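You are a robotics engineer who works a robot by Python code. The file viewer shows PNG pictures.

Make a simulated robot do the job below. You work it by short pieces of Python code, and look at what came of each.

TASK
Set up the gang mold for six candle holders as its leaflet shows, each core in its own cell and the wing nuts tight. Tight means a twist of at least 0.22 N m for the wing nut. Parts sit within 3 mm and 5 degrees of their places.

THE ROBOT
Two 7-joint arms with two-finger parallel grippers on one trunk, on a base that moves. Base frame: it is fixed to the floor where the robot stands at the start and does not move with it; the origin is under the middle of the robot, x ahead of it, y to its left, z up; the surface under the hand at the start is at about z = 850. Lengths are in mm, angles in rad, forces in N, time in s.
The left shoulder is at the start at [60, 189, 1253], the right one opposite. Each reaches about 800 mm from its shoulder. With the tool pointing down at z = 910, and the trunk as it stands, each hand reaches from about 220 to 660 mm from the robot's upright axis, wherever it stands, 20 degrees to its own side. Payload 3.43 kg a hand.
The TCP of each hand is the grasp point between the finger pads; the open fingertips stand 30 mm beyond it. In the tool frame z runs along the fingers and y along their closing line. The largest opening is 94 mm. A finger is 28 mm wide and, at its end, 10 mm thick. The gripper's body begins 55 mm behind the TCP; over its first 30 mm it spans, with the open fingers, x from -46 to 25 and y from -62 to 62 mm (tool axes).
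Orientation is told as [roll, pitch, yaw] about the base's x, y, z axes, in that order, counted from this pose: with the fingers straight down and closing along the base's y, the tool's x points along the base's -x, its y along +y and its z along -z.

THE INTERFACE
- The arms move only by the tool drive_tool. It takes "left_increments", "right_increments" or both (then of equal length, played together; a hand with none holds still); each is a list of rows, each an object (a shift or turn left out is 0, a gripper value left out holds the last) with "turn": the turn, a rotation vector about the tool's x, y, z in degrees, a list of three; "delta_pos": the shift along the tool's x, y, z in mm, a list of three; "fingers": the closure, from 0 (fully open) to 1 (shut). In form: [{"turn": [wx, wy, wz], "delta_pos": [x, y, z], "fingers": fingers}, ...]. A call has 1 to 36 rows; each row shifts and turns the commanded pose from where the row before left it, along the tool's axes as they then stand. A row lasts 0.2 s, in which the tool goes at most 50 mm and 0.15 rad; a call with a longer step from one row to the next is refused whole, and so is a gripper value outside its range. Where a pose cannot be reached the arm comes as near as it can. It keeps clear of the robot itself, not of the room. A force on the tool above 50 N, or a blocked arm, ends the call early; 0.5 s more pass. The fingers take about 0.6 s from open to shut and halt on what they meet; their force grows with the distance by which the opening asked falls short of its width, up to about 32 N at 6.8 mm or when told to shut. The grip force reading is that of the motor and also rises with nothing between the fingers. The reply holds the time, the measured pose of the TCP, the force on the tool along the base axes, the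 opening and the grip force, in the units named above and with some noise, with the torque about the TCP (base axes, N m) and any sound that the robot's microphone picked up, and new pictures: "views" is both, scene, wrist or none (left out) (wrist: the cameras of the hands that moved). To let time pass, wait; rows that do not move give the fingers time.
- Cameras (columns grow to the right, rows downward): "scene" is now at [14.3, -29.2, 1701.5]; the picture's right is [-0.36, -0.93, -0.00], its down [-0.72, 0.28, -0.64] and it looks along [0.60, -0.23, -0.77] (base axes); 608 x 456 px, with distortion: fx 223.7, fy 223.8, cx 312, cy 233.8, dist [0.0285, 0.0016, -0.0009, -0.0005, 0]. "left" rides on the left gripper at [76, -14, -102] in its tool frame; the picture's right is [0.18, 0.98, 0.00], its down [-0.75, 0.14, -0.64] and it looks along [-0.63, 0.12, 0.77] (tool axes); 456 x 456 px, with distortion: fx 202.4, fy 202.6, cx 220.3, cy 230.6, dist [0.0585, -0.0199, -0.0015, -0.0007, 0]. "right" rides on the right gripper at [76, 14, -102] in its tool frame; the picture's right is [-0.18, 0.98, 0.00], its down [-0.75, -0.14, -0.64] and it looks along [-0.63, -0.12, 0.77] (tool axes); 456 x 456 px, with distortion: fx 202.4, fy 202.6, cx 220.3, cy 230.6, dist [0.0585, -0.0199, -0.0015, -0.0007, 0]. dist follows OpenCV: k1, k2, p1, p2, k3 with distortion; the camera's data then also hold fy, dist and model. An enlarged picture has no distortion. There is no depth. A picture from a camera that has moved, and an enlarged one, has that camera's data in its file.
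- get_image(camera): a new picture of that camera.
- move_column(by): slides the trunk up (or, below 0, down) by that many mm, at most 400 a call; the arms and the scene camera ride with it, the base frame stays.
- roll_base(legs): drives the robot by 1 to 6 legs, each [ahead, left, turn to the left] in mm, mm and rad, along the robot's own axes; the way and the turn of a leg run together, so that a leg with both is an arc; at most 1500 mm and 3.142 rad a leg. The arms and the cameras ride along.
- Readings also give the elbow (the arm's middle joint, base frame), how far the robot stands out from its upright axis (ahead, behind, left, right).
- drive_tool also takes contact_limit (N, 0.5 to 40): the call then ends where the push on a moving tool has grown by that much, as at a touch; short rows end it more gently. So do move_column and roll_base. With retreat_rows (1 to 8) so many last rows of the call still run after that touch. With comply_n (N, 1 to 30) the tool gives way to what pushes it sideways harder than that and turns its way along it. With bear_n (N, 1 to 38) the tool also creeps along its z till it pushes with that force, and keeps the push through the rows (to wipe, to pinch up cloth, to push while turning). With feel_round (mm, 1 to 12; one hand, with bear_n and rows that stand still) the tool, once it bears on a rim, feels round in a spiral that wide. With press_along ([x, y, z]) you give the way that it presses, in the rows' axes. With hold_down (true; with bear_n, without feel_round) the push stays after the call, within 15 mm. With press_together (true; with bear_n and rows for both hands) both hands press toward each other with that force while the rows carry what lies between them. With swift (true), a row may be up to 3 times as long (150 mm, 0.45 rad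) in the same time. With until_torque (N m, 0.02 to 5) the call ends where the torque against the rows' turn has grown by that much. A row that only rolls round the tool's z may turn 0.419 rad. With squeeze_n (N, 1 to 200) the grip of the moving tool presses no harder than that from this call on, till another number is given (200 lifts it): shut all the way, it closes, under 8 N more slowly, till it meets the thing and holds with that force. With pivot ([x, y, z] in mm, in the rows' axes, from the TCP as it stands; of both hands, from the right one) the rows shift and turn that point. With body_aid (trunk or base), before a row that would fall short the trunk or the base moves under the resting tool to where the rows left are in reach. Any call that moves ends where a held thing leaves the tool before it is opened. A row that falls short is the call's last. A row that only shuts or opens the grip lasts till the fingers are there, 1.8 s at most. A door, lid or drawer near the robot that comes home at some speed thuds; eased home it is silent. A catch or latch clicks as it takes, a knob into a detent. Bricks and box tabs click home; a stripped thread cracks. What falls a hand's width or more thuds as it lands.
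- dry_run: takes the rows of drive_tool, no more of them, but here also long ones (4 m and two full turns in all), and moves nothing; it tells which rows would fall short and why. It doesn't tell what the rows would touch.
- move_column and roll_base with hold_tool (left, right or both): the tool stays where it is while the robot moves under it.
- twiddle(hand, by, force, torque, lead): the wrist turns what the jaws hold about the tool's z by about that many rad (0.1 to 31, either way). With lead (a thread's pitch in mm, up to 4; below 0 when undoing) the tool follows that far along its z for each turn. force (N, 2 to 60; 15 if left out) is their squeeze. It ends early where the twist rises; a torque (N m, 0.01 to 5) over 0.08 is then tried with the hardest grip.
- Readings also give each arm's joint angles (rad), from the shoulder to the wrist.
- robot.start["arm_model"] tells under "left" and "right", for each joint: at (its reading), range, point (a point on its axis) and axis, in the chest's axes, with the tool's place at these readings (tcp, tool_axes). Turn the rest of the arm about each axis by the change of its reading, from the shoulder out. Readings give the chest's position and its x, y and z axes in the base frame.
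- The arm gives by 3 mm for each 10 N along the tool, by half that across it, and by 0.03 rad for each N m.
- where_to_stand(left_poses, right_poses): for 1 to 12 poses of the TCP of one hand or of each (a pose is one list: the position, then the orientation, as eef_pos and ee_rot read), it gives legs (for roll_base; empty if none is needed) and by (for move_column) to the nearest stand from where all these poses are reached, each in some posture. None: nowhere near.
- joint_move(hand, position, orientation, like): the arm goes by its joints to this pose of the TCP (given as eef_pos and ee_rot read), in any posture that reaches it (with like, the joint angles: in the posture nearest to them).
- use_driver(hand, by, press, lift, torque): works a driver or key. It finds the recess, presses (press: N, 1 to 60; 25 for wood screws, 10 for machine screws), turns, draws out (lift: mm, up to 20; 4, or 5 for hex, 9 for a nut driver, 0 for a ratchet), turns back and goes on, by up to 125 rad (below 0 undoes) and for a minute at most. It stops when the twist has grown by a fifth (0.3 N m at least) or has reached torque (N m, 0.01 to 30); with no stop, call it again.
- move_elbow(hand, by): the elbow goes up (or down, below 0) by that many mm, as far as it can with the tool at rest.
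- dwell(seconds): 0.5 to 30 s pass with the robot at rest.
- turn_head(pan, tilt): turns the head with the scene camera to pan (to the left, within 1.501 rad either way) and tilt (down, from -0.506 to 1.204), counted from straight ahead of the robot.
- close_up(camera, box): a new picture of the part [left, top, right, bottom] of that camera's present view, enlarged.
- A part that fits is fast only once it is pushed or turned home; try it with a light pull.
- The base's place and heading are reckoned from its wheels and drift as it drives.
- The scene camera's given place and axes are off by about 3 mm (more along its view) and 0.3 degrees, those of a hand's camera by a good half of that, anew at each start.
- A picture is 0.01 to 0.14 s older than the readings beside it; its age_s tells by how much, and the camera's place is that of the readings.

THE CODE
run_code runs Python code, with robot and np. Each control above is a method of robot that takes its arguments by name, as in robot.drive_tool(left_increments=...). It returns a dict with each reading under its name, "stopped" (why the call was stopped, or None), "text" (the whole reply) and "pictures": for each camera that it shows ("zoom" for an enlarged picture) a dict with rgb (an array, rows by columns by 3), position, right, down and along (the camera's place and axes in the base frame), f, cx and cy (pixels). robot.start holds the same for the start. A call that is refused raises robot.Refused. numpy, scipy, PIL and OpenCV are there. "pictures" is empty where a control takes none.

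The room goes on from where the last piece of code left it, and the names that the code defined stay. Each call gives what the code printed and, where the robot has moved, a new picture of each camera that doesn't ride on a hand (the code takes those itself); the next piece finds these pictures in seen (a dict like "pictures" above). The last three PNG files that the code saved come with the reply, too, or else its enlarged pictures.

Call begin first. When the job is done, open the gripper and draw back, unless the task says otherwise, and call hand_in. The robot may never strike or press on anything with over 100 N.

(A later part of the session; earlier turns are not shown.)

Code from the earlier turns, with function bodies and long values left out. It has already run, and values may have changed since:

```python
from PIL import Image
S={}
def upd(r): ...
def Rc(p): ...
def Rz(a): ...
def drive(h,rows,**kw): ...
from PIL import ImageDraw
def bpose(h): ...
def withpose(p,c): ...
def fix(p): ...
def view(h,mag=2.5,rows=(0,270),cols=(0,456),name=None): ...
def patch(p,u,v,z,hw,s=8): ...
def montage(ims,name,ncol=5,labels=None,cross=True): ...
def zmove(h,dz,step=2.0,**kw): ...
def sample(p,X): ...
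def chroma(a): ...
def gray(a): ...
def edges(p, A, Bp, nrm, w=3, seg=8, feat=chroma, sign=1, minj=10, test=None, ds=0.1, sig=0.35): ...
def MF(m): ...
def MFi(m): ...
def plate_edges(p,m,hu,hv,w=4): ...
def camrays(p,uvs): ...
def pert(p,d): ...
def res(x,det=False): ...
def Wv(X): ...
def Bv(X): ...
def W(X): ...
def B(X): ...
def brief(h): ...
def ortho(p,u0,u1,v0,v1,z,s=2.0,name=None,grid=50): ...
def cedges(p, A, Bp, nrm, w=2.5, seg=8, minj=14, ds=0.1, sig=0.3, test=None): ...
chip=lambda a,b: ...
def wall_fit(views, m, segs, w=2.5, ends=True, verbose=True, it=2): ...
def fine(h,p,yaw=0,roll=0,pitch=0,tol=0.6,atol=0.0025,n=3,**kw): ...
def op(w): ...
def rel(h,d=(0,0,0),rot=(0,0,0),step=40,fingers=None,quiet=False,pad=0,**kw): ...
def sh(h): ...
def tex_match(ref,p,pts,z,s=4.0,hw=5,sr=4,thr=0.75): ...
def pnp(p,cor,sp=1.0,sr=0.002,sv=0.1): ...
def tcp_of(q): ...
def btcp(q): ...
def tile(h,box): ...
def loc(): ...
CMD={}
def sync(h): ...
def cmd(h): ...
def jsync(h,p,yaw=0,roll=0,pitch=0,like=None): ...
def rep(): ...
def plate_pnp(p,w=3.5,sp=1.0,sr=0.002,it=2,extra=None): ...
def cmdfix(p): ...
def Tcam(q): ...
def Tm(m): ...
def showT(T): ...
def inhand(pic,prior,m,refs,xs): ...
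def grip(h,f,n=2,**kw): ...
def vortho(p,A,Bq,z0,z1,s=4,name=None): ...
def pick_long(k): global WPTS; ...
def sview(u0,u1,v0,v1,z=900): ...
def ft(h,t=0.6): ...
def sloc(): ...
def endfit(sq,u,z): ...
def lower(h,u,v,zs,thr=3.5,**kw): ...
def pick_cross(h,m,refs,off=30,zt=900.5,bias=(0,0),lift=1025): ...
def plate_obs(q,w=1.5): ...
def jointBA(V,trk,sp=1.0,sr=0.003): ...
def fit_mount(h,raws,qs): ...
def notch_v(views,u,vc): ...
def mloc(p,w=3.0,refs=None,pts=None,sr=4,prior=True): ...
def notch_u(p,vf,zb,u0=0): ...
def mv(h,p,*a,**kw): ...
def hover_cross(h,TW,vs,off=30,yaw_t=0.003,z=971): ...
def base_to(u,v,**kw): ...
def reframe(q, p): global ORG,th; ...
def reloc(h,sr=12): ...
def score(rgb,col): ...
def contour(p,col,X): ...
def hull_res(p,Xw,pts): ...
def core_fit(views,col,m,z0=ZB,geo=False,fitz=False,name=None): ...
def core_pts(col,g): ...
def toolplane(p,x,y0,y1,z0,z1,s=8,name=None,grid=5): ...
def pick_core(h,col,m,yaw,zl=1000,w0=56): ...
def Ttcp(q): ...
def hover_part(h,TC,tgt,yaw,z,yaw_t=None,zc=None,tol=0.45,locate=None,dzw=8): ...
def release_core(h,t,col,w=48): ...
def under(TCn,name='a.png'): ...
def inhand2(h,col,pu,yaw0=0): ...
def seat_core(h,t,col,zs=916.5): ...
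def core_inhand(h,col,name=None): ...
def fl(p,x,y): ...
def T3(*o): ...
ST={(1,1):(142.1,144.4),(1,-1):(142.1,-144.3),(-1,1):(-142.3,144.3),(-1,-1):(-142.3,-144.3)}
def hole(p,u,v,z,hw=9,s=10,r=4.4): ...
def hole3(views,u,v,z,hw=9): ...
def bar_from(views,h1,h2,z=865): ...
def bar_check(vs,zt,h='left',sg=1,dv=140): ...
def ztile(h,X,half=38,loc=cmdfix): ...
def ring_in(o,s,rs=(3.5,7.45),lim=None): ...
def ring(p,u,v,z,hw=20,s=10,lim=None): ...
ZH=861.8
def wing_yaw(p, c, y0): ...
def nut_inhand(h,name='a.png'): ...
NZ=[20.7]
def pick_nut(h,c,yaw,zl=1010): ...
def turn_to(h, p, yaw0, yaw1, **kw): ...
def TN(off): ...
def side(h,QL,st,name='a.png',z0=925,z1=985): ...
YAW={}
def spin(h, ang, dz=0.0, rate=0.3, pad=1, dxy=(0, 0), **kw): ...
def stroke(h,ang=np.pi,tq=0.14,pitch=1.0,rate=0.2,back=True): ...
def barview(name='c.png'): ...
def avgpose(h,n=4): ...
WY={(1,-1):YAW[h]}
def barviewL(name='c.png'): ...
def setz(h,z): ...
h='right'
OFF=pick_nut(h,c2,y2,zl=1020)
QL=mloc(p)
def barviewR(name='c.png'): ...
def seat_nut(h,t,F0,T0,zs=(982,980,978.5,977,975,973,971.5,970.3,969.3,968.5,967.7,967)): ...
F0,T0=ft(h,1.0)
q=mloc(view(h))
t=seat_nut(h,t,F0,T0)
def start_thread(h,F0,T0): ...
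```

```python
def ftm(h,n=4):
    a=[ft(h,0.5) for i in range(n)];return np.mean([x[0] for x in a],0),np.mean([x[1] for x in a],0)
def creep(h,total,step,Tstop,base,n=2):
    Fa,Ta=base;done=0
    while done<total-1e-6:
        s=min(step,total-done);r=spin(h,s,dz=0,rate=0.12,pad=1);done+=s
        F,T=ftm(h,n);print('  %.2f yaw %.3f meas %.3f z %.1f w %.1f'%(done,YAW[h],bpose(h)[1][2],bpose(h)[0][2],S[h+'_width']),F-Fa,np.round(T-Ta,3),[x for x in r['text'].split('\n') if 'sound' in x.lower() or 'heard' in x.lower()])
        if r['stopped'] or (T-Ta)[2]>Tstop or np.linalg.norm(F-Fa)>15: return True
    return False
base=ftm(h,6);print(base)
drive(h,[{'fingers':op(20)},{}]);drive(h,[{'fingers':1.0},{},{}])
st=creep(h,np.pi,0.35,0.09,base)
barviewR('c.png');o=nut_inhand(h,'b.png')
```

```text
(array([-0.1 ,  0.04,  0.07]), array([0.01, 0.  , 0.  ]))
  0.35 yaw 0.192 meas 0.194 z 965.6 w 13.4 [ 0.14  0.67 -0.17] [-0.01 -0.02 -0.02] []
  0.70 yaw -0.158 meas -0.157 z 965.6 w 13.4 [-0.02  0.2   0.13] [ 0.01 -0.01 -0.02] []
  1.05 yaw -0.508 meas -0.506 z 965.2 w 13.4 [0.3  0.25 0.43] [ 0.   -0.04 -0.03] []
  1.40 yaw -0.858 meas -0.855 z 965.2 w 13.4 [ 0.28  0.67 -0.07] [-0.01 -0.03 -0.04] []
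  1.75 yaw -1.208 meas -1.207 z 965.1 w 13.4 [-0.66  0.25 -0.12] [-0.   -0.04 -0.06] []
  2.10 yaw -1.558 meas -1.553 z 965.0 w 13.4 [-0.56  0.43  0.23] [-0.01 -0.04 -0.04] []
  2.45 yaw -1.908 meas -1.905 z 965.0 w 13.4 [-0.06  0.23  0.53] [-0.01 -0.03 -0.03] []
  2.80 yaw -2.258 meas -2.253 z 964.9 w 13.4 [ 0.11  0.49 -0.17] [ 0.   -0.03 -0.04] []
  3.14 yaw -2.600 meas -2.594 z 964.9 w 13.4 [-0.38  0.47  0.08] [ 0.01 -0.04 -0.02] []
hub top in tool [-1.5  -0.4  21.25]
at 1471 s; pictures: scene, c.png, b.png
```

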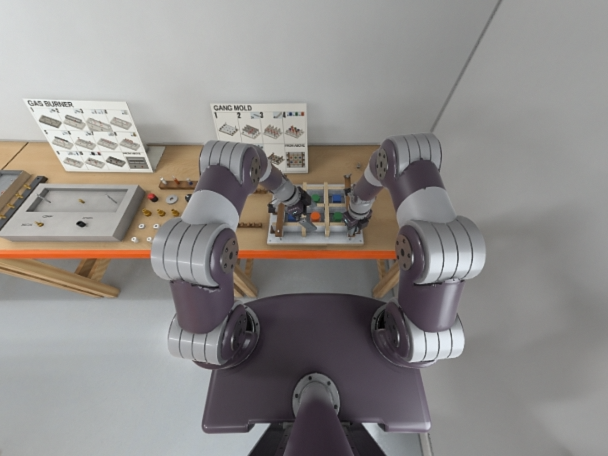

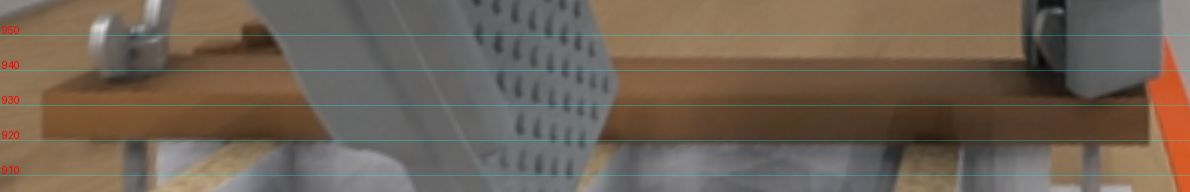

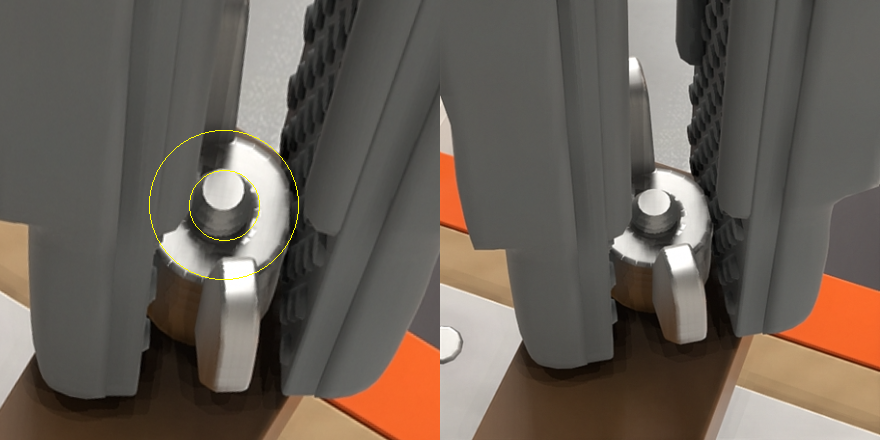

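```python
def creep(h,total,step,Tstop,base,n=2):
    Fa,Ta=base;done=0
    while done<total-1e-6:
        s=min(step,total-done);r=spin(h,s,dz=0,rate=0.12,pad=1);done+=s
        F,T=ftm(h,n);print('  %.2f yaw %.3f meas %.3f z %.1f w %.1f'%(done,YAW[h],bpose(h)[1][2],bpose(h)[0][2],S[h+'_width']),F-Fa,np.round(T-Ta,3),[x for x in r['text'].split('\n') if 'sound' in x.lower() or 'heard' in x.lower()])
        if r['stopped'] or abs((T-Ta)[2])>Tstop or np.linalg.norm(F-Fa)>15: return True
    return False
drive(h,[{'fingers':op(54)},{},{}]);spin(h,-np.pi,rate=0.35,pad=1);brief(h)
o=nut_inhand(h,'a.png')
base=ftm(h,6);print(base)
drive(h,[{'fingers':op(20)},{}]);drive(h,[{'fingers':1.0},{},{}])
st=creep(h,np.pi,0.25,0.11,base)
barviewR('c.png');o=nut_inhand(h,'b.png')
```

```text
right uvz [-143.01 -144.86  965.  ] rpy [0.003, 0.0, 0.552] F [-0.06 -0.36  0.7 ] T [-0.01 -0.02  0.02] w 53.5 g 0.1 stop None
hub top in tool [-0.8   0.3  21.25]
(array([-0.1 , -0.11,  0.2 ]), array([ 0.  , -0.  ,  0.01]))
  0.25 yaw 0.292 meas 0.296 z 964.8 w 13.7 [-0.17  0.7   0.  ] [-0.01 -0.02 -0.01] []
  0.50 yaw 0.042 meas 0.047 z 964.7 w 13.7 [0.19 0.5  0.2 ] [-0.    0.03 -0.01] []
  0.75 yaw -0.208 meas -0.207 z 964.7 w 13.7 [-0.34  0.52 -0.1 ] [ 0.02 -0.03 -0.02] []
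  1.00 yaw -0.458 meas -0.457 z 964.7 w 13.7 [-0.34  0.66 -0.25] [ 0.01 -0.01  0.03] []
  1.25 yaw -0.708 meas -0.706 z 964.7 w 13.7 [ 0.31  0.19 -0.5 ] [ 0.04  0.   -0.01] []
  1.50 yaw -0.958 meas -0.955 z 964.7 w 13.4 [ 0.64  0.02 -0.3 ] [-0.1   0.02 -0.05] []
  1.75 yaw -1.208 meas -1.204 z 964.7 w 13.4 [-0.21 -0.15 -0.85] [ 0.03 -0.04  0.01] []
  2.00 yaw -1.458 meas -1.453 z 964.7 w 13.4 [-0.51  0.34 -0.45] [ 0.01 -0.04  0.03] []
  2.25 yaw -1.708 meas -1.701 z 964.6 w 13.4 [-0.55  0.51 -0.2 ] [-0.   -0.03  0.01] []
  2.50 yaw -1.958 meas -1.953 z 964.6 w 13.4 [-0.84  0.78  0.2 ] [ 0.01 -0.03  0.04] []
  2.75 yaw -2.208 meas -2.204 z 964.6 w 13.4 [0.02 0.39 0.45] [-0.01 -0.02  0.07] []
  3.00 yaw -2.458 meas -2.449 z 964.5 w 13.4 [0.22 0.68 0.4 ] [-0.01 -0.05  0.05] []
  3.14 yaw -2.600 meas -2.595 z 964.5 w 13.4 [-0.29  0.2  -0.35] [-0.01  0.04  0.07] []
hub top in tool [-0.9   0.   21.25]
at 1507 s; pictures: scene, a.png, c.png, b.png
```

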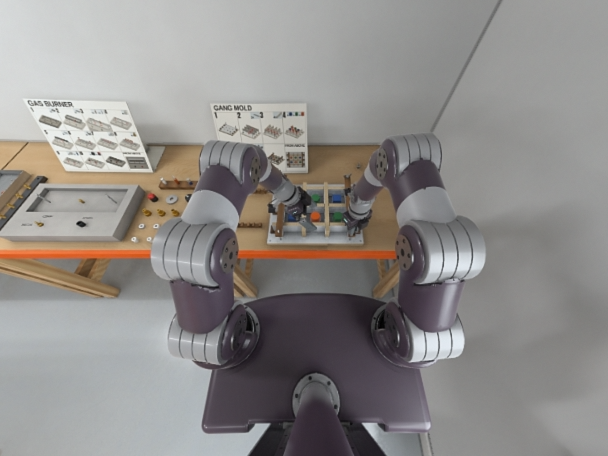

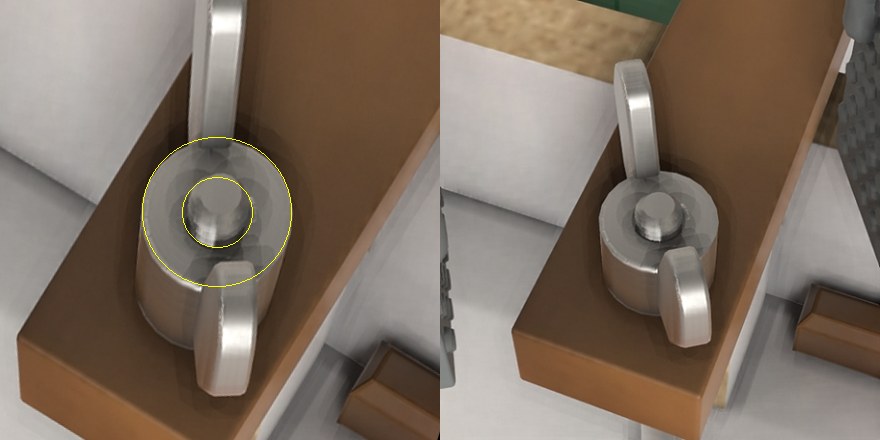

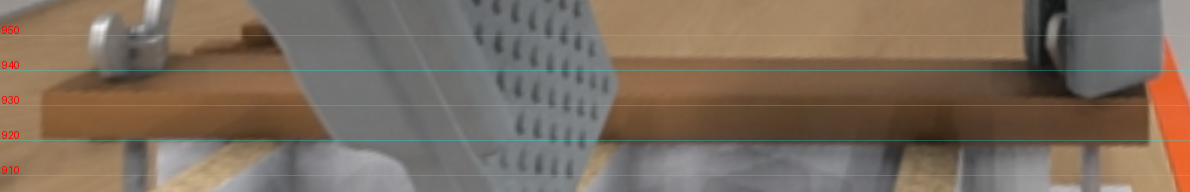

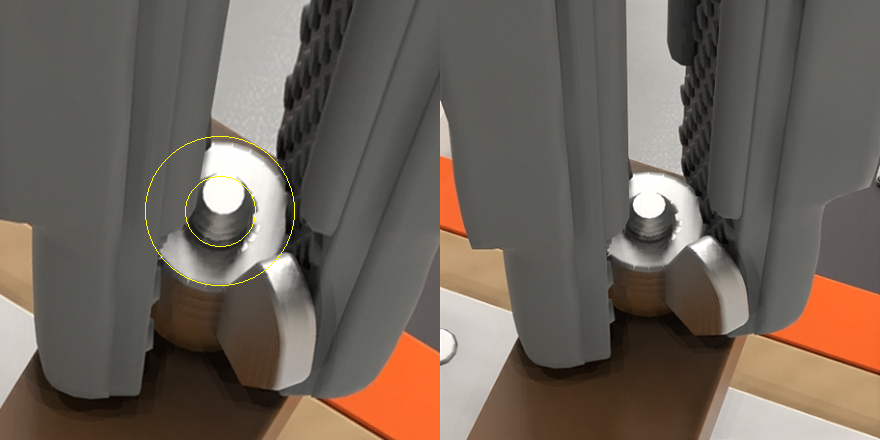

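```python
def wing_in_tool(h,name=None):
    # wing direction (yaw, mold frame) from the hand's own picture; fingers open
    P,R=CMD[h];p=ztile(h,B(P+R@[0,0,18]),42);st=min(ST.values(),key=lambda s:np.linalg.norm(np.array(s)-B(P)[:2]))
    c=ring(p,st[0],st[1],944.3,lim=4);y0=cmd(h)[1][2];y=wing_yaw(p,c,y0)
    if name:
        o=patch(p,c[0],c[1],955.8,28,8);im=Image.fromarray(o);d=ImageDraw.Draw(im);d.line([(224+160*np.sin(y),224+160*np.cos(y)),(224-160*np.sin(y),224-160*np.cos(y))],fill=(255,255,0));im.save(name)
    return c,y-y0
drive(h,[{'fingers':op(54)},{},{}]);spin(h,-np.pi-0.35,dz=-0.5,rate=0.35,pad=1);brief(h)
print(wing_in_tool(h,'a.png'))
base=ftm(h,6);print(base)
drive(h,[{'fingers':op(20)},{}]);drive(h,[{'fingers':1.0},{},{}])
st=creep(h,2.5,0.15,0.18,base,n=3)
barviewR('c.png');o=nut_inhand(h,'b.png')
```

```text
right uvz [-142.36 -143.42  965.7 ] rpy [-0.001, 0.004, 0.902] F [0.68 0.73 0.3 ] T [0.01 0.   0.  ] w 53.9 g 0.1 stop None
(array([-142.9, -144. ,  944.3]), np.float64(-0.009999999999999676))
(array([ 0.29,  0.34, -0.35]), array([-0.  , -0.  , -0.01]))
  0.15 yaw 0.742 meas 0.743 z 966.8 w 13.7 [-0.49 -2.8   0.22] [-0.07 -0.02 -0.01] []
  0.30 yaw 0.592 meas 0.597 z 966.8 w 13.1 [-0.26  0.09  0.25] [ 0.01  0.01 -0.05] []
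  0.45 yaw 0.442 meas 0.450 z 966.8 w 13.1 [-0.24  0.02  0.42] [ 0.01 -0.02  0.1 ] []
  0.60 yaw 0.292 meas 0.301 z 966.8 w 13.1 [-0.76  0.28  0.65] [-0.01 -0.06  0.06] []
  0.75 yaw 0.142 meas 0.145 z 966.8 w 13.1 [-0.27  0.32  0.48] [ 0.01 -0.02  0.1 ] []
  0.90 yaw -0.008 meas 0.001 z 966.7 w 13.1 [-0.67  0.24 -0.22] [ 0.   -0.03  0.08] []
  1.05 yaw -0.158 meas -0.151 z 966.7 w 13.1 [-0.04 -0.12  0.58] [ 0.01 -0.02  0.09] []
  1.20 yaw -0.308 meas -0.301 z 966.7 w 13.1 [-0.98  0.3   0.08] [ 0.02 -0.07  0.08] []
  1.35 yaw -0.458 meas -0.452 z 966.7 w 13.1 [-0.39  0.29  0.08] [-0.   -0.03  0.07] []
  1.50 yaw -0.608 meas -0.600 z 966.7 w 13.2 [-0.53 -0.35  0.55] [-0.06 -0.03  0.1 ] []
  1.65 yaw -0.758 meas -0.748 z 966.7 w 13.2 [-0.25  0.35  1.25] [-0.04 -0.04  0.13] []
  1.80 yaw -0.908 meas -0.900 z 966.7 w 13.2 [-0.67  0.33  0.78] [-0.01 -0.08  0.12] []
  1.95 yaw -1.058 meas -1.051 z 966.7 w 13.2 [0.48 0.35 0.88] [-0.04  0.04  0.11] []
  2.10 yaw -1.208 meas -1.190 z 966.7 w 13.2 [-0.51  0.36  0.22] [ 0.01 -0.07  0.43] []
hub top in tool [ 1.4  -3.8  21.25]
at 1548 s; pictures: scene, a.png, c.png, b.png
```

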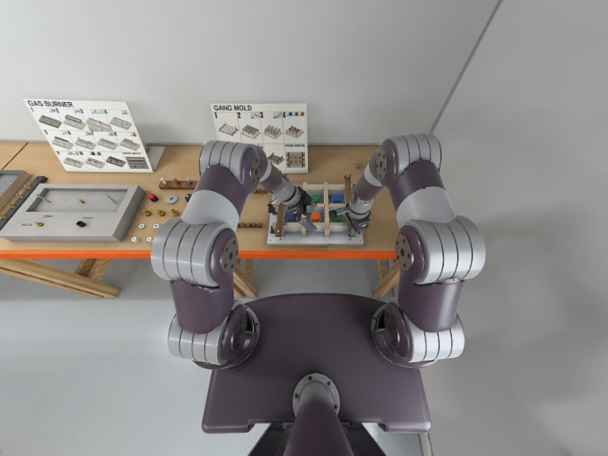

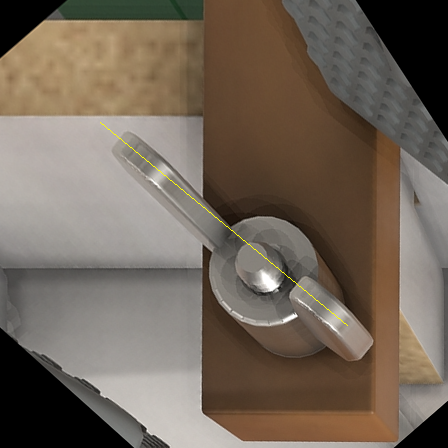

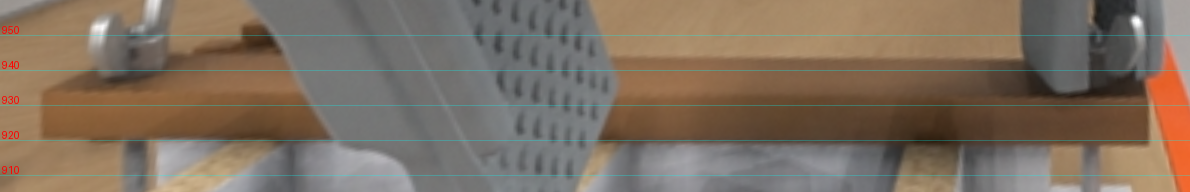

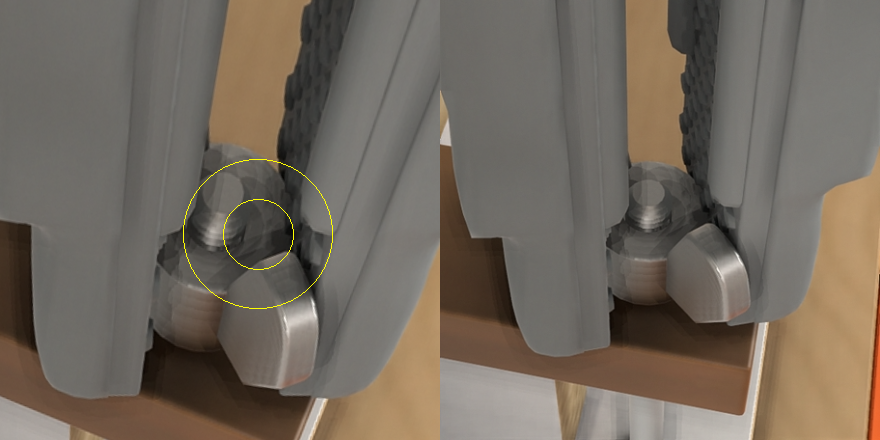

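```python
F,T=ftm(h,5);print(F-base[0],T-base[1])
r=upd(robot.dwell(seconds=0.5));print(r['text'])
print([k for k in S if 'sound' in k.lower() or 'micro' in k.lower() or 'hear' in k.lower()])
spin(h,-0.1,rate=0.1);print(ftm(h,3))
drive(h,[{'fingers':op(54)},{},{}])
spin(h,-0.28,rate=0.2)
c,dy=wing_in_tool(h,'a.png');WY[(-1,-1)]=YAW[h]+dy;print(c,dy,WY)
mv(h,[-142,-144,1040],step=15)
jsync(h,[-142,-144,1040],YAW[h]);mv(h,[-142,-160,1060],0.0);YAW[h]=0.0
barviewR('c.png')
side('left',QL,ST[-1,-1],'b.png',z0=895,z1=965)
```

```text
[-0.62 -0.37  0.79] [ 0.02 -0.02  0.41]
t: 1550.9
left_eef_pos: [358.5, -126.0, 1010.3]
left_ee_rot: [0.001, -0.546, -2.393]
left_wrist_force: [0.3, -0.4, 1.2]
left_mean force: [0.23, -0.59, -0.01]
left_torque: [-0.02, -0.03, 0.01]
left_width: 93.9
left_grip_force: 0.0
left_joint angles: [-0.159, 0.611, 0.682, 1.295, 0.93, 0.696, -2.204]
left_elbow: [334.6, 88.9, 1398.8]
right_eef_pos: [214.2, -214.5, 966.7]
right_ee_rot: [-0.002, -0.002, -2.01]
right_wrist_force: [-0.8, 0.6, -0.7]
right_mean force: [0.0, 0.01, -0.2]
right_torque: [-0.05, -0.07, 0.44]
right_width: 13.2
right_grip_force: 31.7
right_joint angles: [-0.105, 0.6, 0.632, 1.525, -0.007, 0.384, 1.316]
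right_elbow: [110.2, -126.2, 1409.7]
trunk travel left (down, up): [-830.0, 160.0]
robot x, y, heading: [11.9, 207.0, -0.81]
stands out: [543.0, 258.0, 264.0, 261.0]
chest position: [16.5, 207.8, 1258.0]
chest axes: [[0.6927, -0.7212, -0.0021], [0.7212, 0.6927, 0.0001], [0.0014, -0.0016, 1.0]]
head pan, tilt: [0.0, 1.051]
[]
(array([-0.71, -0.02, -0.17]), array([ 0.  , -0.04, -0.07]))
[-142.6 -144.1  944.3] 0.02000000000000024 {(1, -1): 1.8796999999999997, (1, 1): 0.5414926535897928, (-1, -1): np.float64(-0.8084073464102066)}
right uvz [-142.54 -144.35 1039.2 ] rpy [-0.003, -0.001, -0.826] F [-0.01  0.28 -0.2 ] T [-0.    0.01  0.03] w 53.6 g 0.1 stop None
right uvz [-142.85 -143.51 1039.5 ] rpy [-0.003, -0.001, -0.826] F [ 0.01 -0.28  0.6 ] T [-0.01  0.01  0.01] w 53.6 g 0.2 stop None
[-0.105, 0.424, 0.565, 1.613, -0.003, 0.539, 0.949]
right uvz [-142.08 -159.54 1059.7 ] rpy [0.001, -0.0, 0.004] F [ 0.16  1.49 -0.8 ] T [-0.04  0.01  0.01] w 53.6 g 0.1 stop None
at 1560 s; pictures: scene, a.png, c.png, b.png
```

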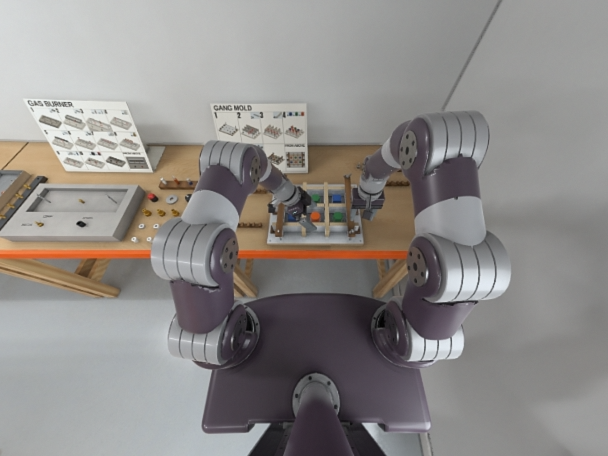

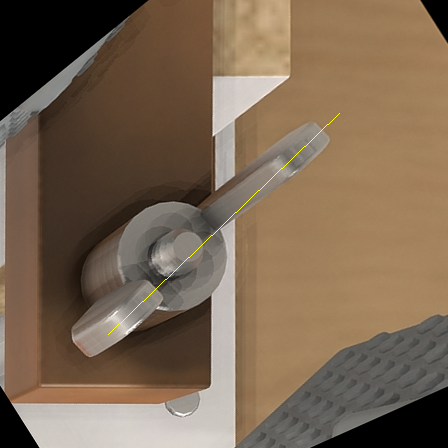

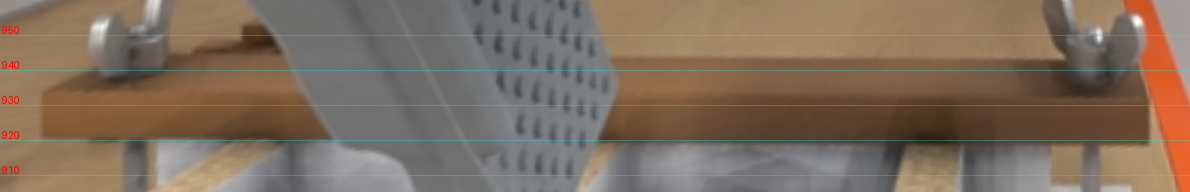

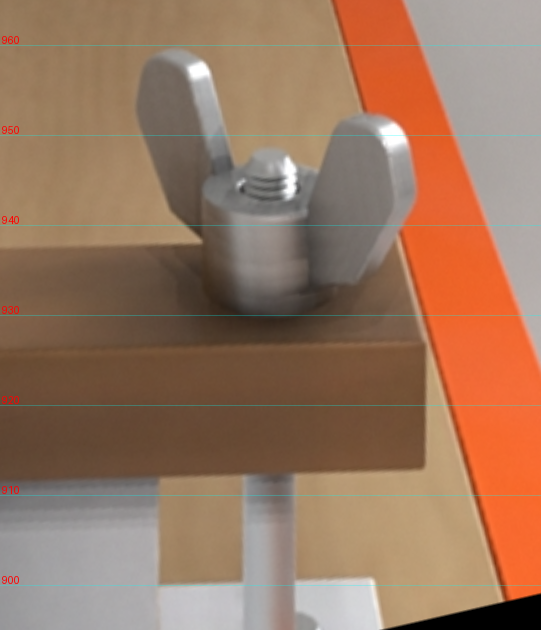

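```python
mv('left',[-110,110,1055],-np.pi/2);mv('left',[-220,230,1070],0.0)
mv('right',[-200,-160,1070],0.0)
base_to(-290,0)
jsync('right',[70,-130,1050]);p=reloc('right')
jsync('left',[70,230,1070])
h='right'
jsync(h,[142,-144,1030],0.0)
yw=WY[(1,-1)]
turn_to(h,[142,-144,1010],0.0,yw);YAW[h]=yw
mv(h,[142,-144,1000],yw,pad=1)
q=mloc(view(h,name='b.png'));print(q['fit'],btcp(q))
print(wing_in_tool(h,'a.png'))
```

```text
left uvz [-109.96  110.43 1056.2 ] rpy [-0.003, -0.005, -1.572] F [-1.    0.25  0.3 ] T [ 0.01 -0.01  0.02] w 93.9 g 0.0 stop None
left uvz [-220.04  230.65 1071.  ] rpy [-0.001, -0.004, 0.006] F [0.6  1.08 0.7 ] T [-0.01 -0.01 -0.01] w 93.9 g 0.1 stop None
right uvz [-201.52 -159.34 1071.2 ] rpy [-0.001, -0.001, 0.002] F [-1.36  0.59 -0.3 ] T [ 0.07  0.   -0.02] w 53.6 g 0.0 stop None
base [-283.12    8.99    0.  ] 0.008 None
right uvz [  70.81 -128.69 1050.4 ] rpy [0.001, 0.0, -0.002] F [-0.34 -0.51  0.7 ] T [-0.03 -0.02 -0.01] w 53.6 g 0.1 stop None
[-0.171, 0.164, 0.677, 1.925, -0.003, 0.374, 0.187]
(57, 45, 0.057)
reframed by [ 3.47 -0.1   0.  ] 0.6 dz -0.57
left uvz [  69.48  230.3  1071.3 ] rpy [-0.001, -0.003, -0.0006] F [0.46 0.94 0.1 ] T [-0.01  0.01 -0.03] w 93.9 g 0.1 stop None
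[0.108, 0.122, 0.649, 1.925, 0.002, 0.44, -0.122]
right uvz [ 141.14 -143.45 1030.4 ] rpy [0.001, 0.004, -0.0026] F [-0.12 -0.71 -0.6 ] T [ 0.01 -0.01  0.01] w 53.6 g 0.1 stop None
[-0.096, 0.405, 0.602, 1.651, 0.002, 0.483, 0.108]
right uvz [ 142.19 -143.06  999.6 ] rpy [0.004, 0.0, 1.8794] F [-0.58  0.4  -0.9 ] T [-0.01  0.01  0.  ] w 53.6 g 0.0 stop None
(38, 46, 0.079) (array([ 142.06, -142.67, 1000.41]), array([0.  , 0.01, 1.88]))
(array([ 142.3, -145. ,  944.3]), np.float64(0.03000000000000025))
at 1577 s; pictures: scene, b.png, a.png
```

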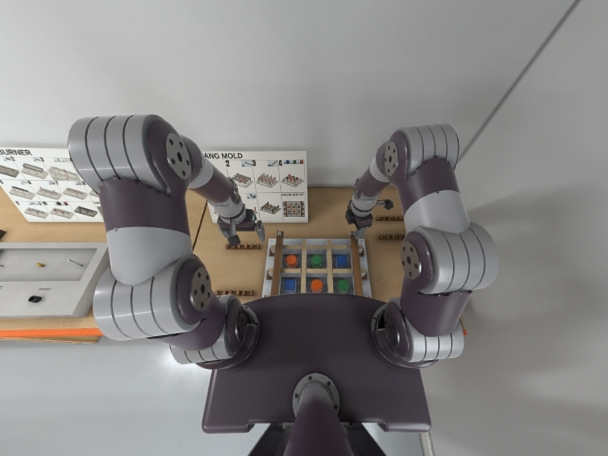

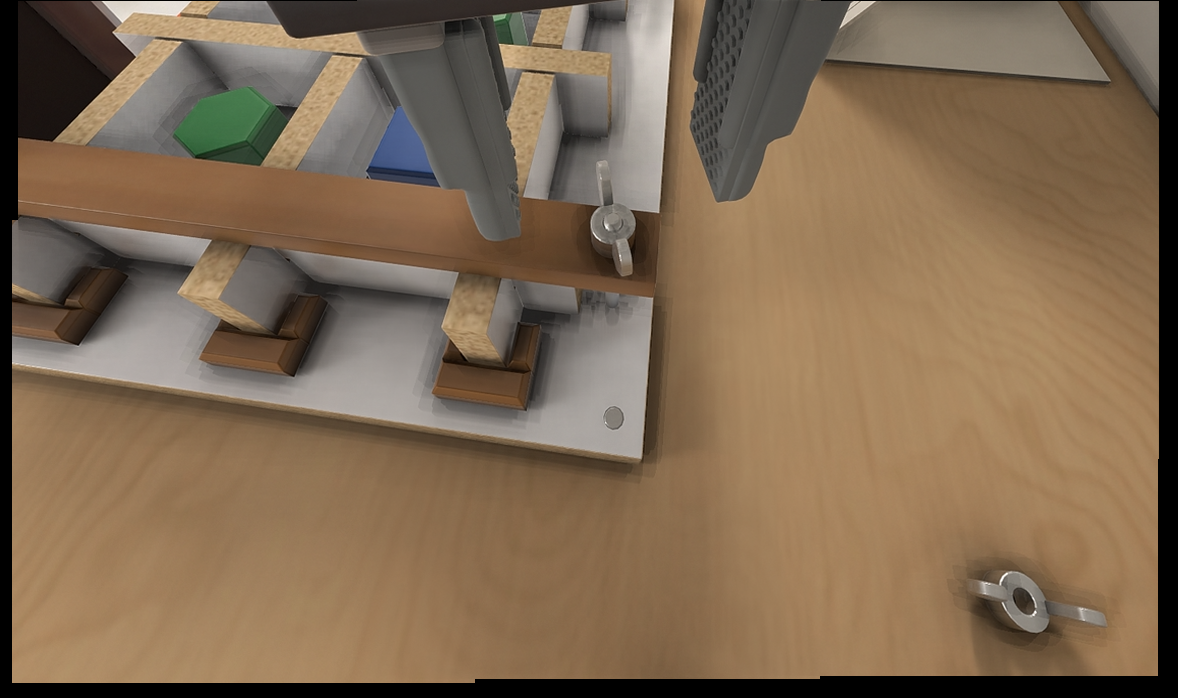

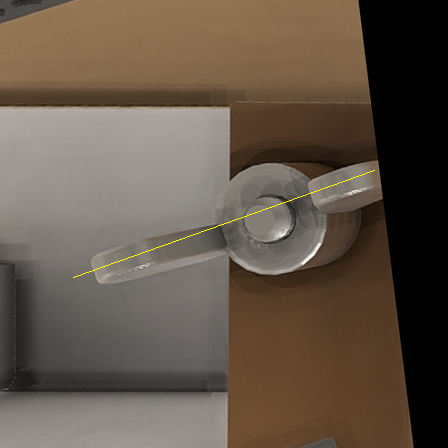

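```python
def center_on(h,zt=966,name='a.png'):
    # with open fingers at working height: hub centre in tool frame, then shift onto it
    NZ[0]=float(bpose(h)[0][2]-944.3)
    P,R=CMD[h];NZ[0]=float(B(P)[2]-944.3);o=nut_inhand(h,name);d=Bv(R@np.array([o[0],o[1]-(0.2 if h=='right' else 0.6),0]));print('hub off (mold axes)',d,bpose(h)[0]);return d
mv(h,[142.1,-145.0,975],step=8,quiet=True)
r=mv(h,[142.1,-145.0,966],step=3,pad=1)
d=center_on(h)
```

```text
right uvz [ 141.96 -144.63  966.1 ] rpy [0.002, 0.0, 1.8774] F [-0.26 -0.57  0.8 ] T [-0.03 -0.04  0.  ] w 53.6 g 0.2 stop None
hub top in tool [ 0.2 -0.2 21.7]
hub off (mold axes) [ 0.44 -0.07  0.  ] [ 142.03 -144.69  966.4 ]
at 1580 s; pictures: scene, a.png
```

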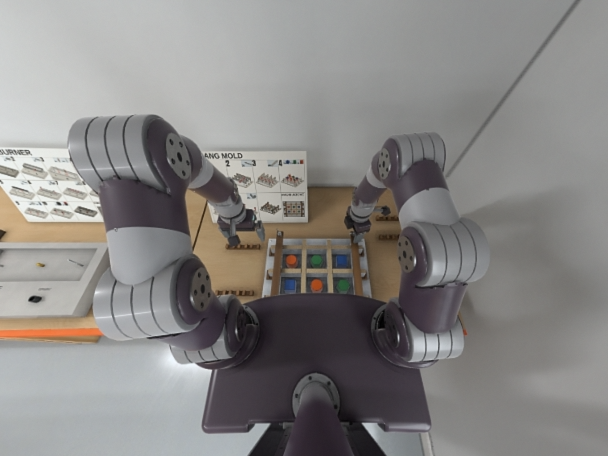

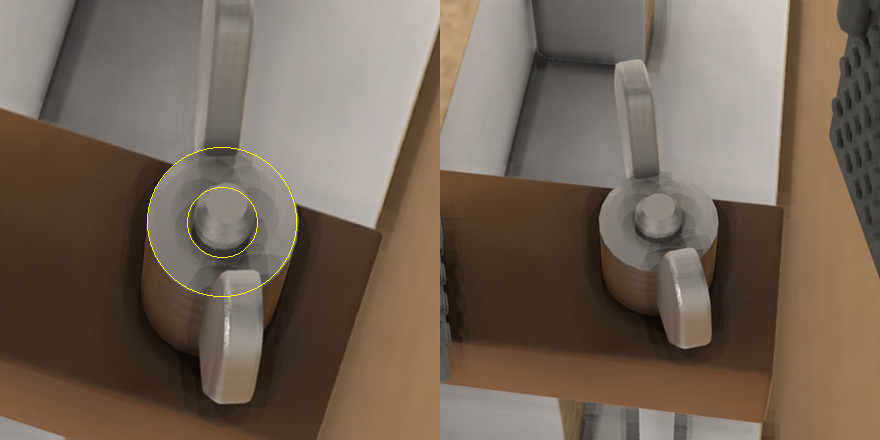

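```python
def tighten(h,total,base,target=0.30,step=0.06):
    Fa,Ta=base;done=0;log=[];snd=[]
    while done<total-1e-6:
        s=min(step if not(log and log[-1]>0.19) else 0.025,total-done);r=spin(h,s,dz=0,rate=0.06,pad=1);done+=s
        for l in r['text'].split('\n'):
            if l.split(':')[0].strip() not in KEYS0: snd.append(l)
        F=Bv(S[h+'_wrist_force']);tz=float((Bv(S[h+'_torque'])-Ta)[2])
        if abs(tz)>0.16: F,T=ftm(h,4);tz=float((T-Ta)[2])
        log.append(round(tz,2))
        if r['stopped'] or abs(tz)>=target or np.linalg.norm(F-Fa)>15: break
    print('turned %.2f yaw %.3f z %.1f w %.1f'%(done,YAW[h],bpose(h)[0][2],S[h+'_width']),F-Fa,log,set(snd))
    return log[-1]
KEYS0={l.split(':')[0].strip() for l in upd(robot.dwell(seconds=0.5))['text'].split('\n')}
spin(h,0.0001,dxy=d[:2]*0.7)
base=ftm(h,8);print(base)
drive(h,[{'fingers':op(20)},{}]);drive(h,[{'fingers':1.0},{},{}])
tz=tighten(h,4.4,base)
o=nut_inhand(h,'b.png')
```

```text
(array([ 0.14, -0.05,  0.1 ]), array([-0.01,  0.  , -0.  ]))
turned 3.84 yaw -1.960 z 966.1 w 13.8 [ 0.12 -0.92 -0.25] [0.06, 0.06, 0.06, 0.08, 0.09, 0.1, 0.04, 0.11, 0.1, 0.05, 0.08, 0.05, 0.08, 0.03, -0.02, 0.07, 0.07, 0.04, 0.1, 0.08, 0.09, 0.15, 0.09, 0.11, 0.07, 0.12, 0.08, 0.07, 0.05, 0.09, 0.1, 0.13, 0.06, 0.09, 0.09, 0.11, 0.12, 0.09, 0.11, 0.11, 0.06, 0.12, 0.11, 0.14, 0.11, 0.08, 0.15, 0.13, 0.07, 0.15, 0.06, 0.15, 0.06, 0.07, 0.12, 0.06, 0.15, 0.07, 0.06, 0.07, 0.11, 0.06, 0.19, 1.05] {"right joints allow a turn about the tool's z of: [2.967, -2.967]", "right joints allow a turn about the tool's z of: [1.92, -4.014]", "right joints allow a turn about the tool's z of: [1.571, -4.189]", "right joints allow a turn about the tool's z of: [2.443, -3.316]", "right joints allow a turn about the tool's z of: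 [3.491, -2.269]", "right joints allow a turn about the tool's z of: [3.665, -2.269]", "right joints allow a turn about the tool's z of: [4.538, -1.396]", "right joints allow a turn about the tool's z of: [3.316, -2.618]", "right joints allow a turn about the tool's z of: [1.745, -4.014]", "right joints allow a turn about the tool's z of: [1.745, -4.189]", "right joints allow a turn about the tool's z of: [2.269, -3.665]", "right joints allow a turn about the tool's z of: [1.047, -4.887]", "right joints allow a turn about the tool's z of: [0.873, -4.887]", "right joints allow a turn about the tool's z of: [4.014, -1.745]", "right joints allow a turn about the tool's z of: [2.094, -3.665]", "right joints allow a turn about the tool's z of: [2.094, -3.84]", "right joints allow a turn about the tool's z of: [3.316, -2.443]", "right joints allow a turn about the tool's z of: [4.189, -1.745]", "right joints allow a turn about the tool's z of: [3.142, -2.618]", "right joints allow a turn about the tool's z of: [2.967, -2.793]", "right joints allow a turn about the tool's z of: [2.618, -3.142]", "right joints allow a turn about the tool's z of: [3.142, -2.793]", "right joints allow a turn about the tool's z of: [2.269, -3.491]", "right joints allow a turn about the tool's z of: [4.014, -1.92]", "right joints allow a turn about the tool's z of: [3.84, -1.92]", "right joints allow a turn about the tool's z of: [1.92, -3.84]", "right joints allow a turn about the tool's z of: [1.047, -4.712]", "right joints allow a turn about the tool's z of: [1.571, -4.363]", "right joints allow a turn about the tool's z of: [1.222, -4.712]", "right joints allow a turn about the tool's z of: [0.873, -5.061]", "right joints allow a turn about the tool's z of: [4.189, -1.571]", "right joints allow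 a turn about the tool's z of: [4.712, -1.222]", "right joints allow a turn about the tool's z of: [4.363, -1.396]", "right joints allow a turn about the tool's z of: [2.793, -2.967]", "right joints allow a turn about the tool's z of: [2.443, -3.491]", "right joints allow a turn about the tool's z of: [1.396, -4.538]", "right joints allow a turn about the tool's z of: [2.793, -3.142]", "right joints allow a turn about the tool's z of: [3.84, -2.094]", "right joints allow a turn about the tool's z of: [2.618, -3.316]", "right joints allow a turn about the tool's z of: [1.396, -4.363]", "right joints allow a turn about the tool's z of: [4.363, -1.571]", "right joints allow a turn about the tool's z of: [3.491, -2.443]", "right joints allow a turn about the tool's z of: [4.538, -1.222]", "right joints allow a turn about the tool's z of: [1.222, -4.538]"}
hub top in tool [-0.4  0.2 21.7]
at 1646 s; pictures: scene, b.png
```

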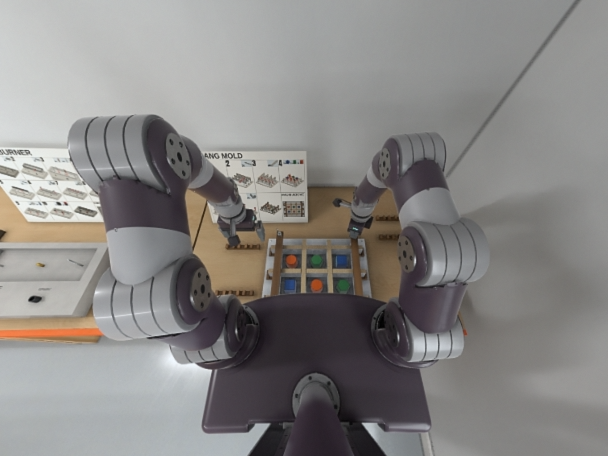

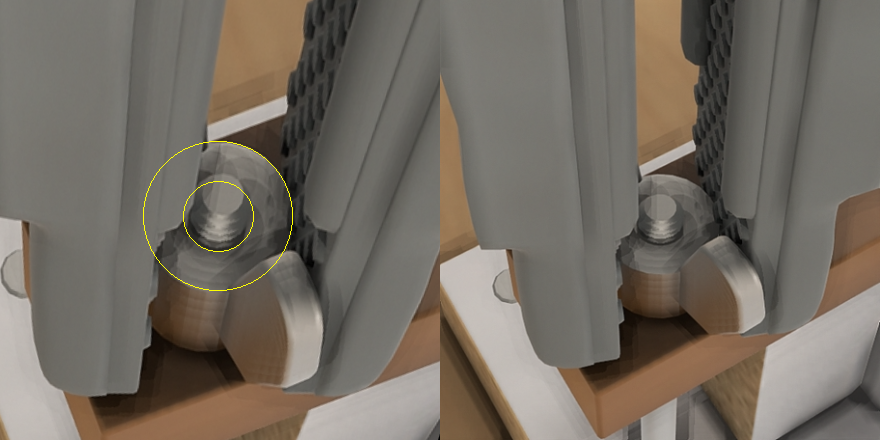

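```python
F,T=ftm(h,3);print(F-base[0],T-base[1],bpose(h))
for k in range(3):
    spin(h,-0.025,rate=0.05);F,T=ftm(h,3);print(round(YAW[h],3),F-base[0],T-base[1],S[h+'_width'])
    if (T-base[1])[2]<0.1: break
drive(h,[{'fingers':op(54)},{},{}])
spin(h,-0.3,rate=0.2)
c,dy=wing_in_tool(h,'a.png');WY[(1,-1)]=YAW[h]+dy;print(c,dy,WY)
o=nut_inhand(h,'b.png')
```

```text
[ 0.31 -0.69 -0.07] [-0.02  0.01  1.03] (array([ 142.1 , -144.48,  966.1 ]), array([ 0.  ,  0.  , -1.94]))
-1.935 [ 2.29 -0.86 -0.43] [ 0.   -0.02  0.6 ] 13.7
-1.91 [-0.52 -0.6   0.03] [ 0.02 -0.05  0.24] 13.5
-1.885 [-0.61 -0.79 -0.13] [ 0.02 -0.04 -0.02] 12.9
[ 142.3 -145.4  944.3] 0.04000000000000026 {(1, -1): np.float64(-1.5454000000000025), (1, 1): 0.5414926535897928, (-1, -1): np.float64(-0.8084073464102066)}
hub top in tool [-0.7  0.4 21.7]
at 1657 s; pictures: scene, a.png, b.png
```

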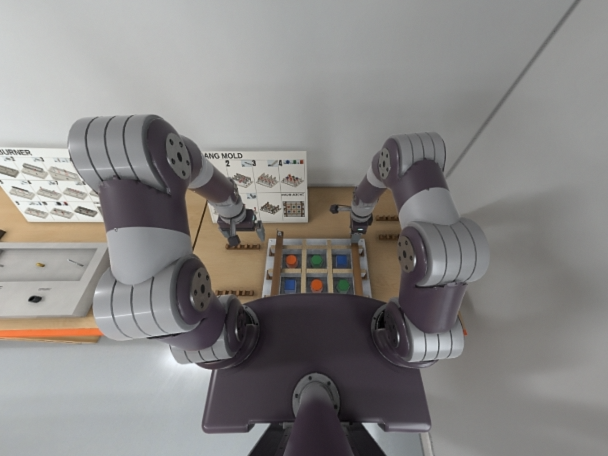

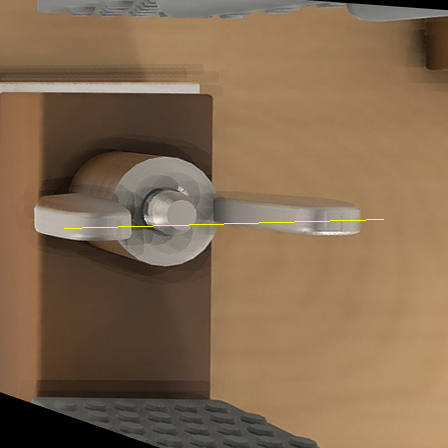

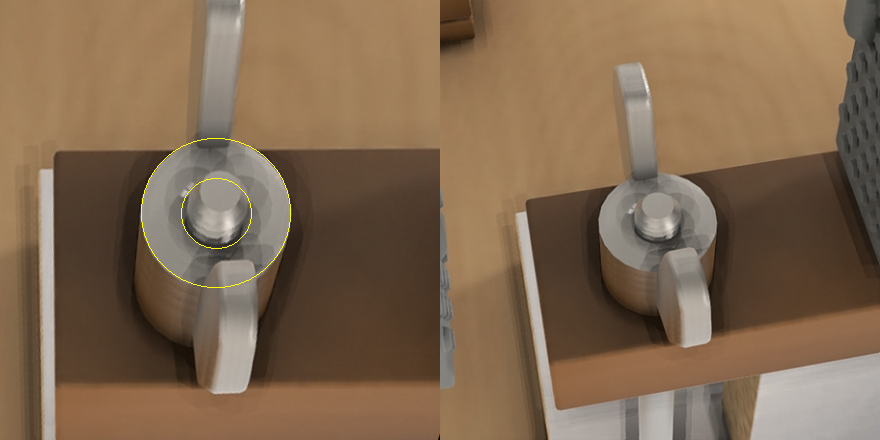

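```python
print([k for k in S if not k.startswith(('left_','right_'))])
mv(h,[142,-145,1030],step=15)
jsync(h,[142,-145,1030],YAW[h]);mv(h,[200,-200,1030],0.0);YAW[h]=0.0
mv(h,[275,-222,990],0.0,pad=1,fingers=op(40))
p=cmdfix(view(h,name='b.png'))
c3=ring(p,289.5,-222,ZH,lim=10);y3=wing_yaw(p,c3,-0.1);print(c3,y3)
```

```text
['stopped', 't', 'trunk travel left (down, up)', 'robot x, y, heading', 'stands out', 'chest position', 'chest axes', 'head pan, tilt', 'arm_model', 'taken', "right joints allow a turn about the tool's z of", "left joints allow a turn about the tool's z of", 'left hand out of reach, approached as far as the arm can', 'stopped in row 16 (left hand)', 'stopped in row 13 (left hand)', 'stopped in row 4 (left hand)', 'right hand out of reach, approached as far as the arm can']
right uvz [ 141.72 -143.86 1030.3 ] rpy [-0.001, 0.0, -1.5866] F [-0.09  0.49 -0.8 ] T [-0.    0.01  0.01] w 53.9 g 0.0 stop None
right uvz [ 142.08 -143.91 1029.9 ] rpy [-0.003, 0.0, -1.5866] F [0.34 0.37 0.3 ] T [ 0.05  0.01 -0.01] w 53.9 g 0.0 stop None
[-0.094, 0.405, 0.6, 1.658, 0.002, 0.48, 1.689]
right uvz [ 200.35 -199.17 1030.2 ] rpy [0.001, 0.002, 0.0024] F [0.77 0.24 0.7 ] T [ 0.   -0.03  0.04] w 53.9 g 0.1 stop None
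right uvz [ 274.84 -221.68  991.2 ] rpy [0.004, 0.003, 0.0024] F [ 0.57 -0.12 -0.3 ] T [0.02 0.01 0.01] w 40.2 g 0.1 stop None
[ 290.1 -223.3  861.8] -0.08999999999999975
at 1663 s; pictures: scene, b.png
```

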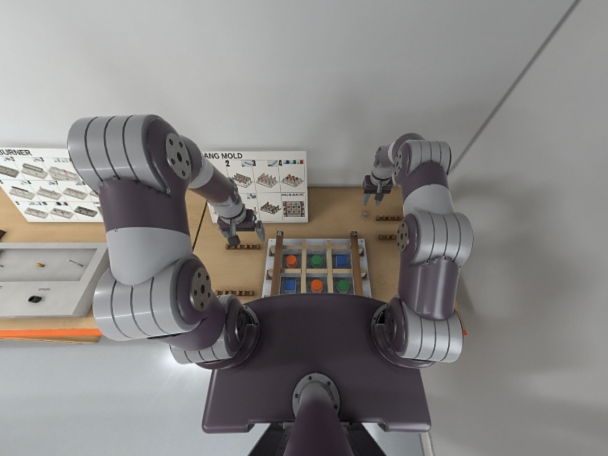

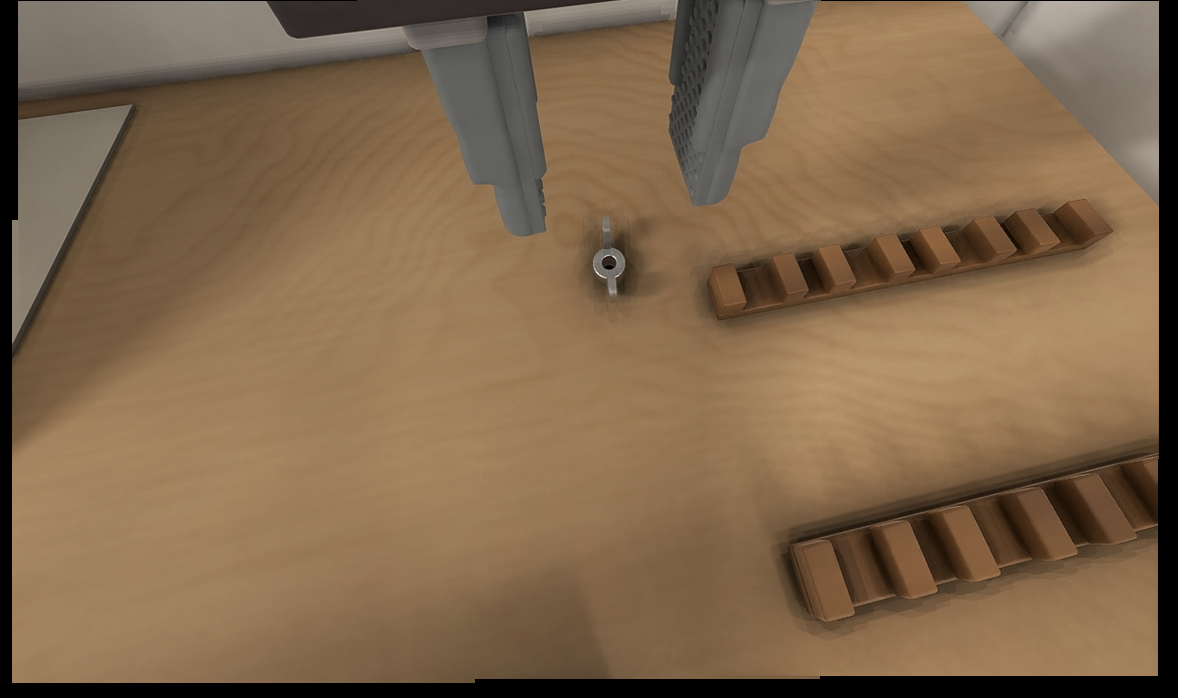

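```python
mv(h,[c3[0],c3[1],985],y3,fingers=op(28))
OFF=pick_nut(h,c3,y3,zl=1020);print(OFF)
```

```text
right uvz [ 289.52 -222.66  986.5 ] rpy [0.002, -0.003, -0.0906] F [-0.29  0.27 -0.3 ] T [0.01 0.01 0.02] w 28.0 g 0.1 stop None
nut [ 291.1 -223.   861.8] -0.08
right uvz [ 291.58 -222.95  882.6 ] rpy [0.004, 0.003, -0.0796] F [-0.    0.14 -0.3 ] T [-0.01  0.04 -0.04] w 28.0 g 0.1 stop None
right uvz [ 291.65 -223.02  882.7 ] rpy [0.004, 0.003, -0.0796] F [ 0.01 -0.28 -0.2 ] T [ 0.03  0.04 -0.02] w 18.0 g 0.1 stop None
right uvz [ 291.72 -223.08  882.6 ] rpy [0.004, 0.003, -0.0796] F [0.34 0.37 0.3 ] T [-0.01 -0.02  0.  ] w 13.6 g 32.1 stop None
right uvz [ 291.27 -222.25 1020.6 ] rpy [0.004, 0.005, -0.0796] F [ 0.23 -0.49  0.4 ] T [-0.01 -0.    0.01] w 13.6 g 31.1 stop None
hub top in tool [ 0.    0.2  20.79]
[ 0.    0.2  20.79]
at 1673 s; pictures: scene, a.png
```

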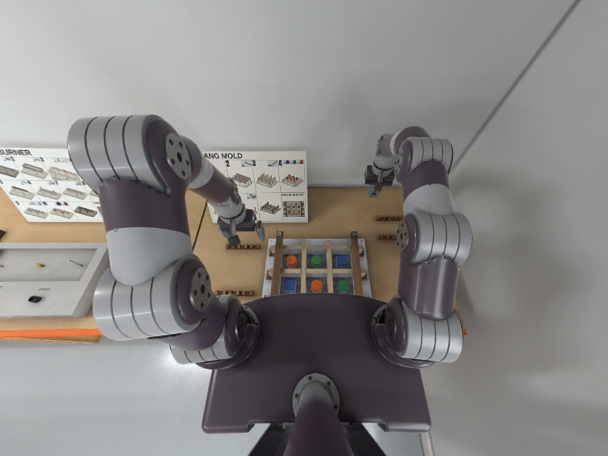

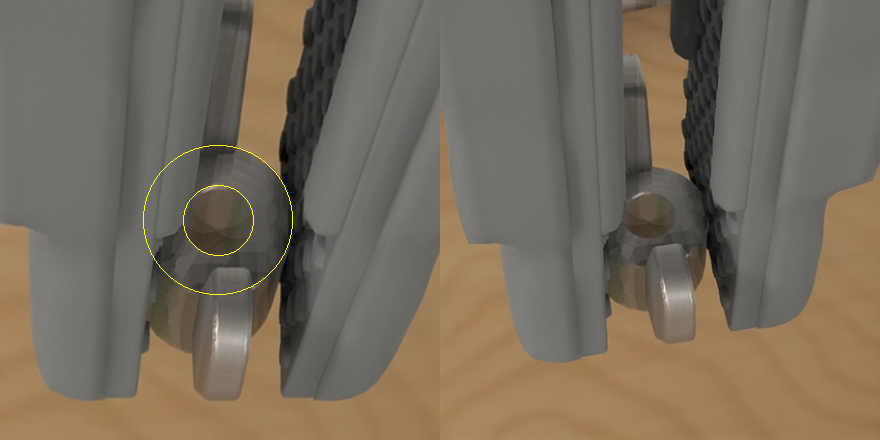

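```python
mv(h,[120,-170,1060],0.0)
base_to(-585,0)
base_to(-585,200)
jsync('left',[-170,420,1070])
jsync('right',[-120,70,1050]);p=reloc('right')
Image.fromarray(p['rgb'][::-1,::-1]).save('a.png')
```

```text
right uvz [ 118.05 -169.78 1059.9 ] rpy [-0.002, -0.005, -0.0036] F [-0.7  -0.31 -0.1 ] T [0.03 0.   0.03] w 13.6 g 31.9 stop None
base [-593.88   -6.66    0.  ] 0.0104 None
base [-580.85  205.05    0.  ] 0.0134 None
left uvz [-169.51  419.2  1069.9 ] rpy [0.0, 0.0, -0.0016] F [ 0.52  1.29 -0.3 ] T [ 0.   -0.03  0.04] w 93.9 g 0.0 stop None
[0.061, 0.265, 0.588, 1.747, 0.0, 0.539, -0.075]
right uvz [-120.87   71.21 1050.2 ] rpy [-0.003, -0.003, -0.0036] F [-0.22  0.2   0.1 ] T [-0.01  0.02 -0.02] w 13.6 g 31.5 stop None
[-0.126, 0.445, 0.543, 1.553, -0.007, 0.597, 0.147]
(63, 68, 0.034)
reframed by [-3.13 -1.11  0.  ] -3.8 dz -0.04
at 1682 s; pictures: scene, a.png
```

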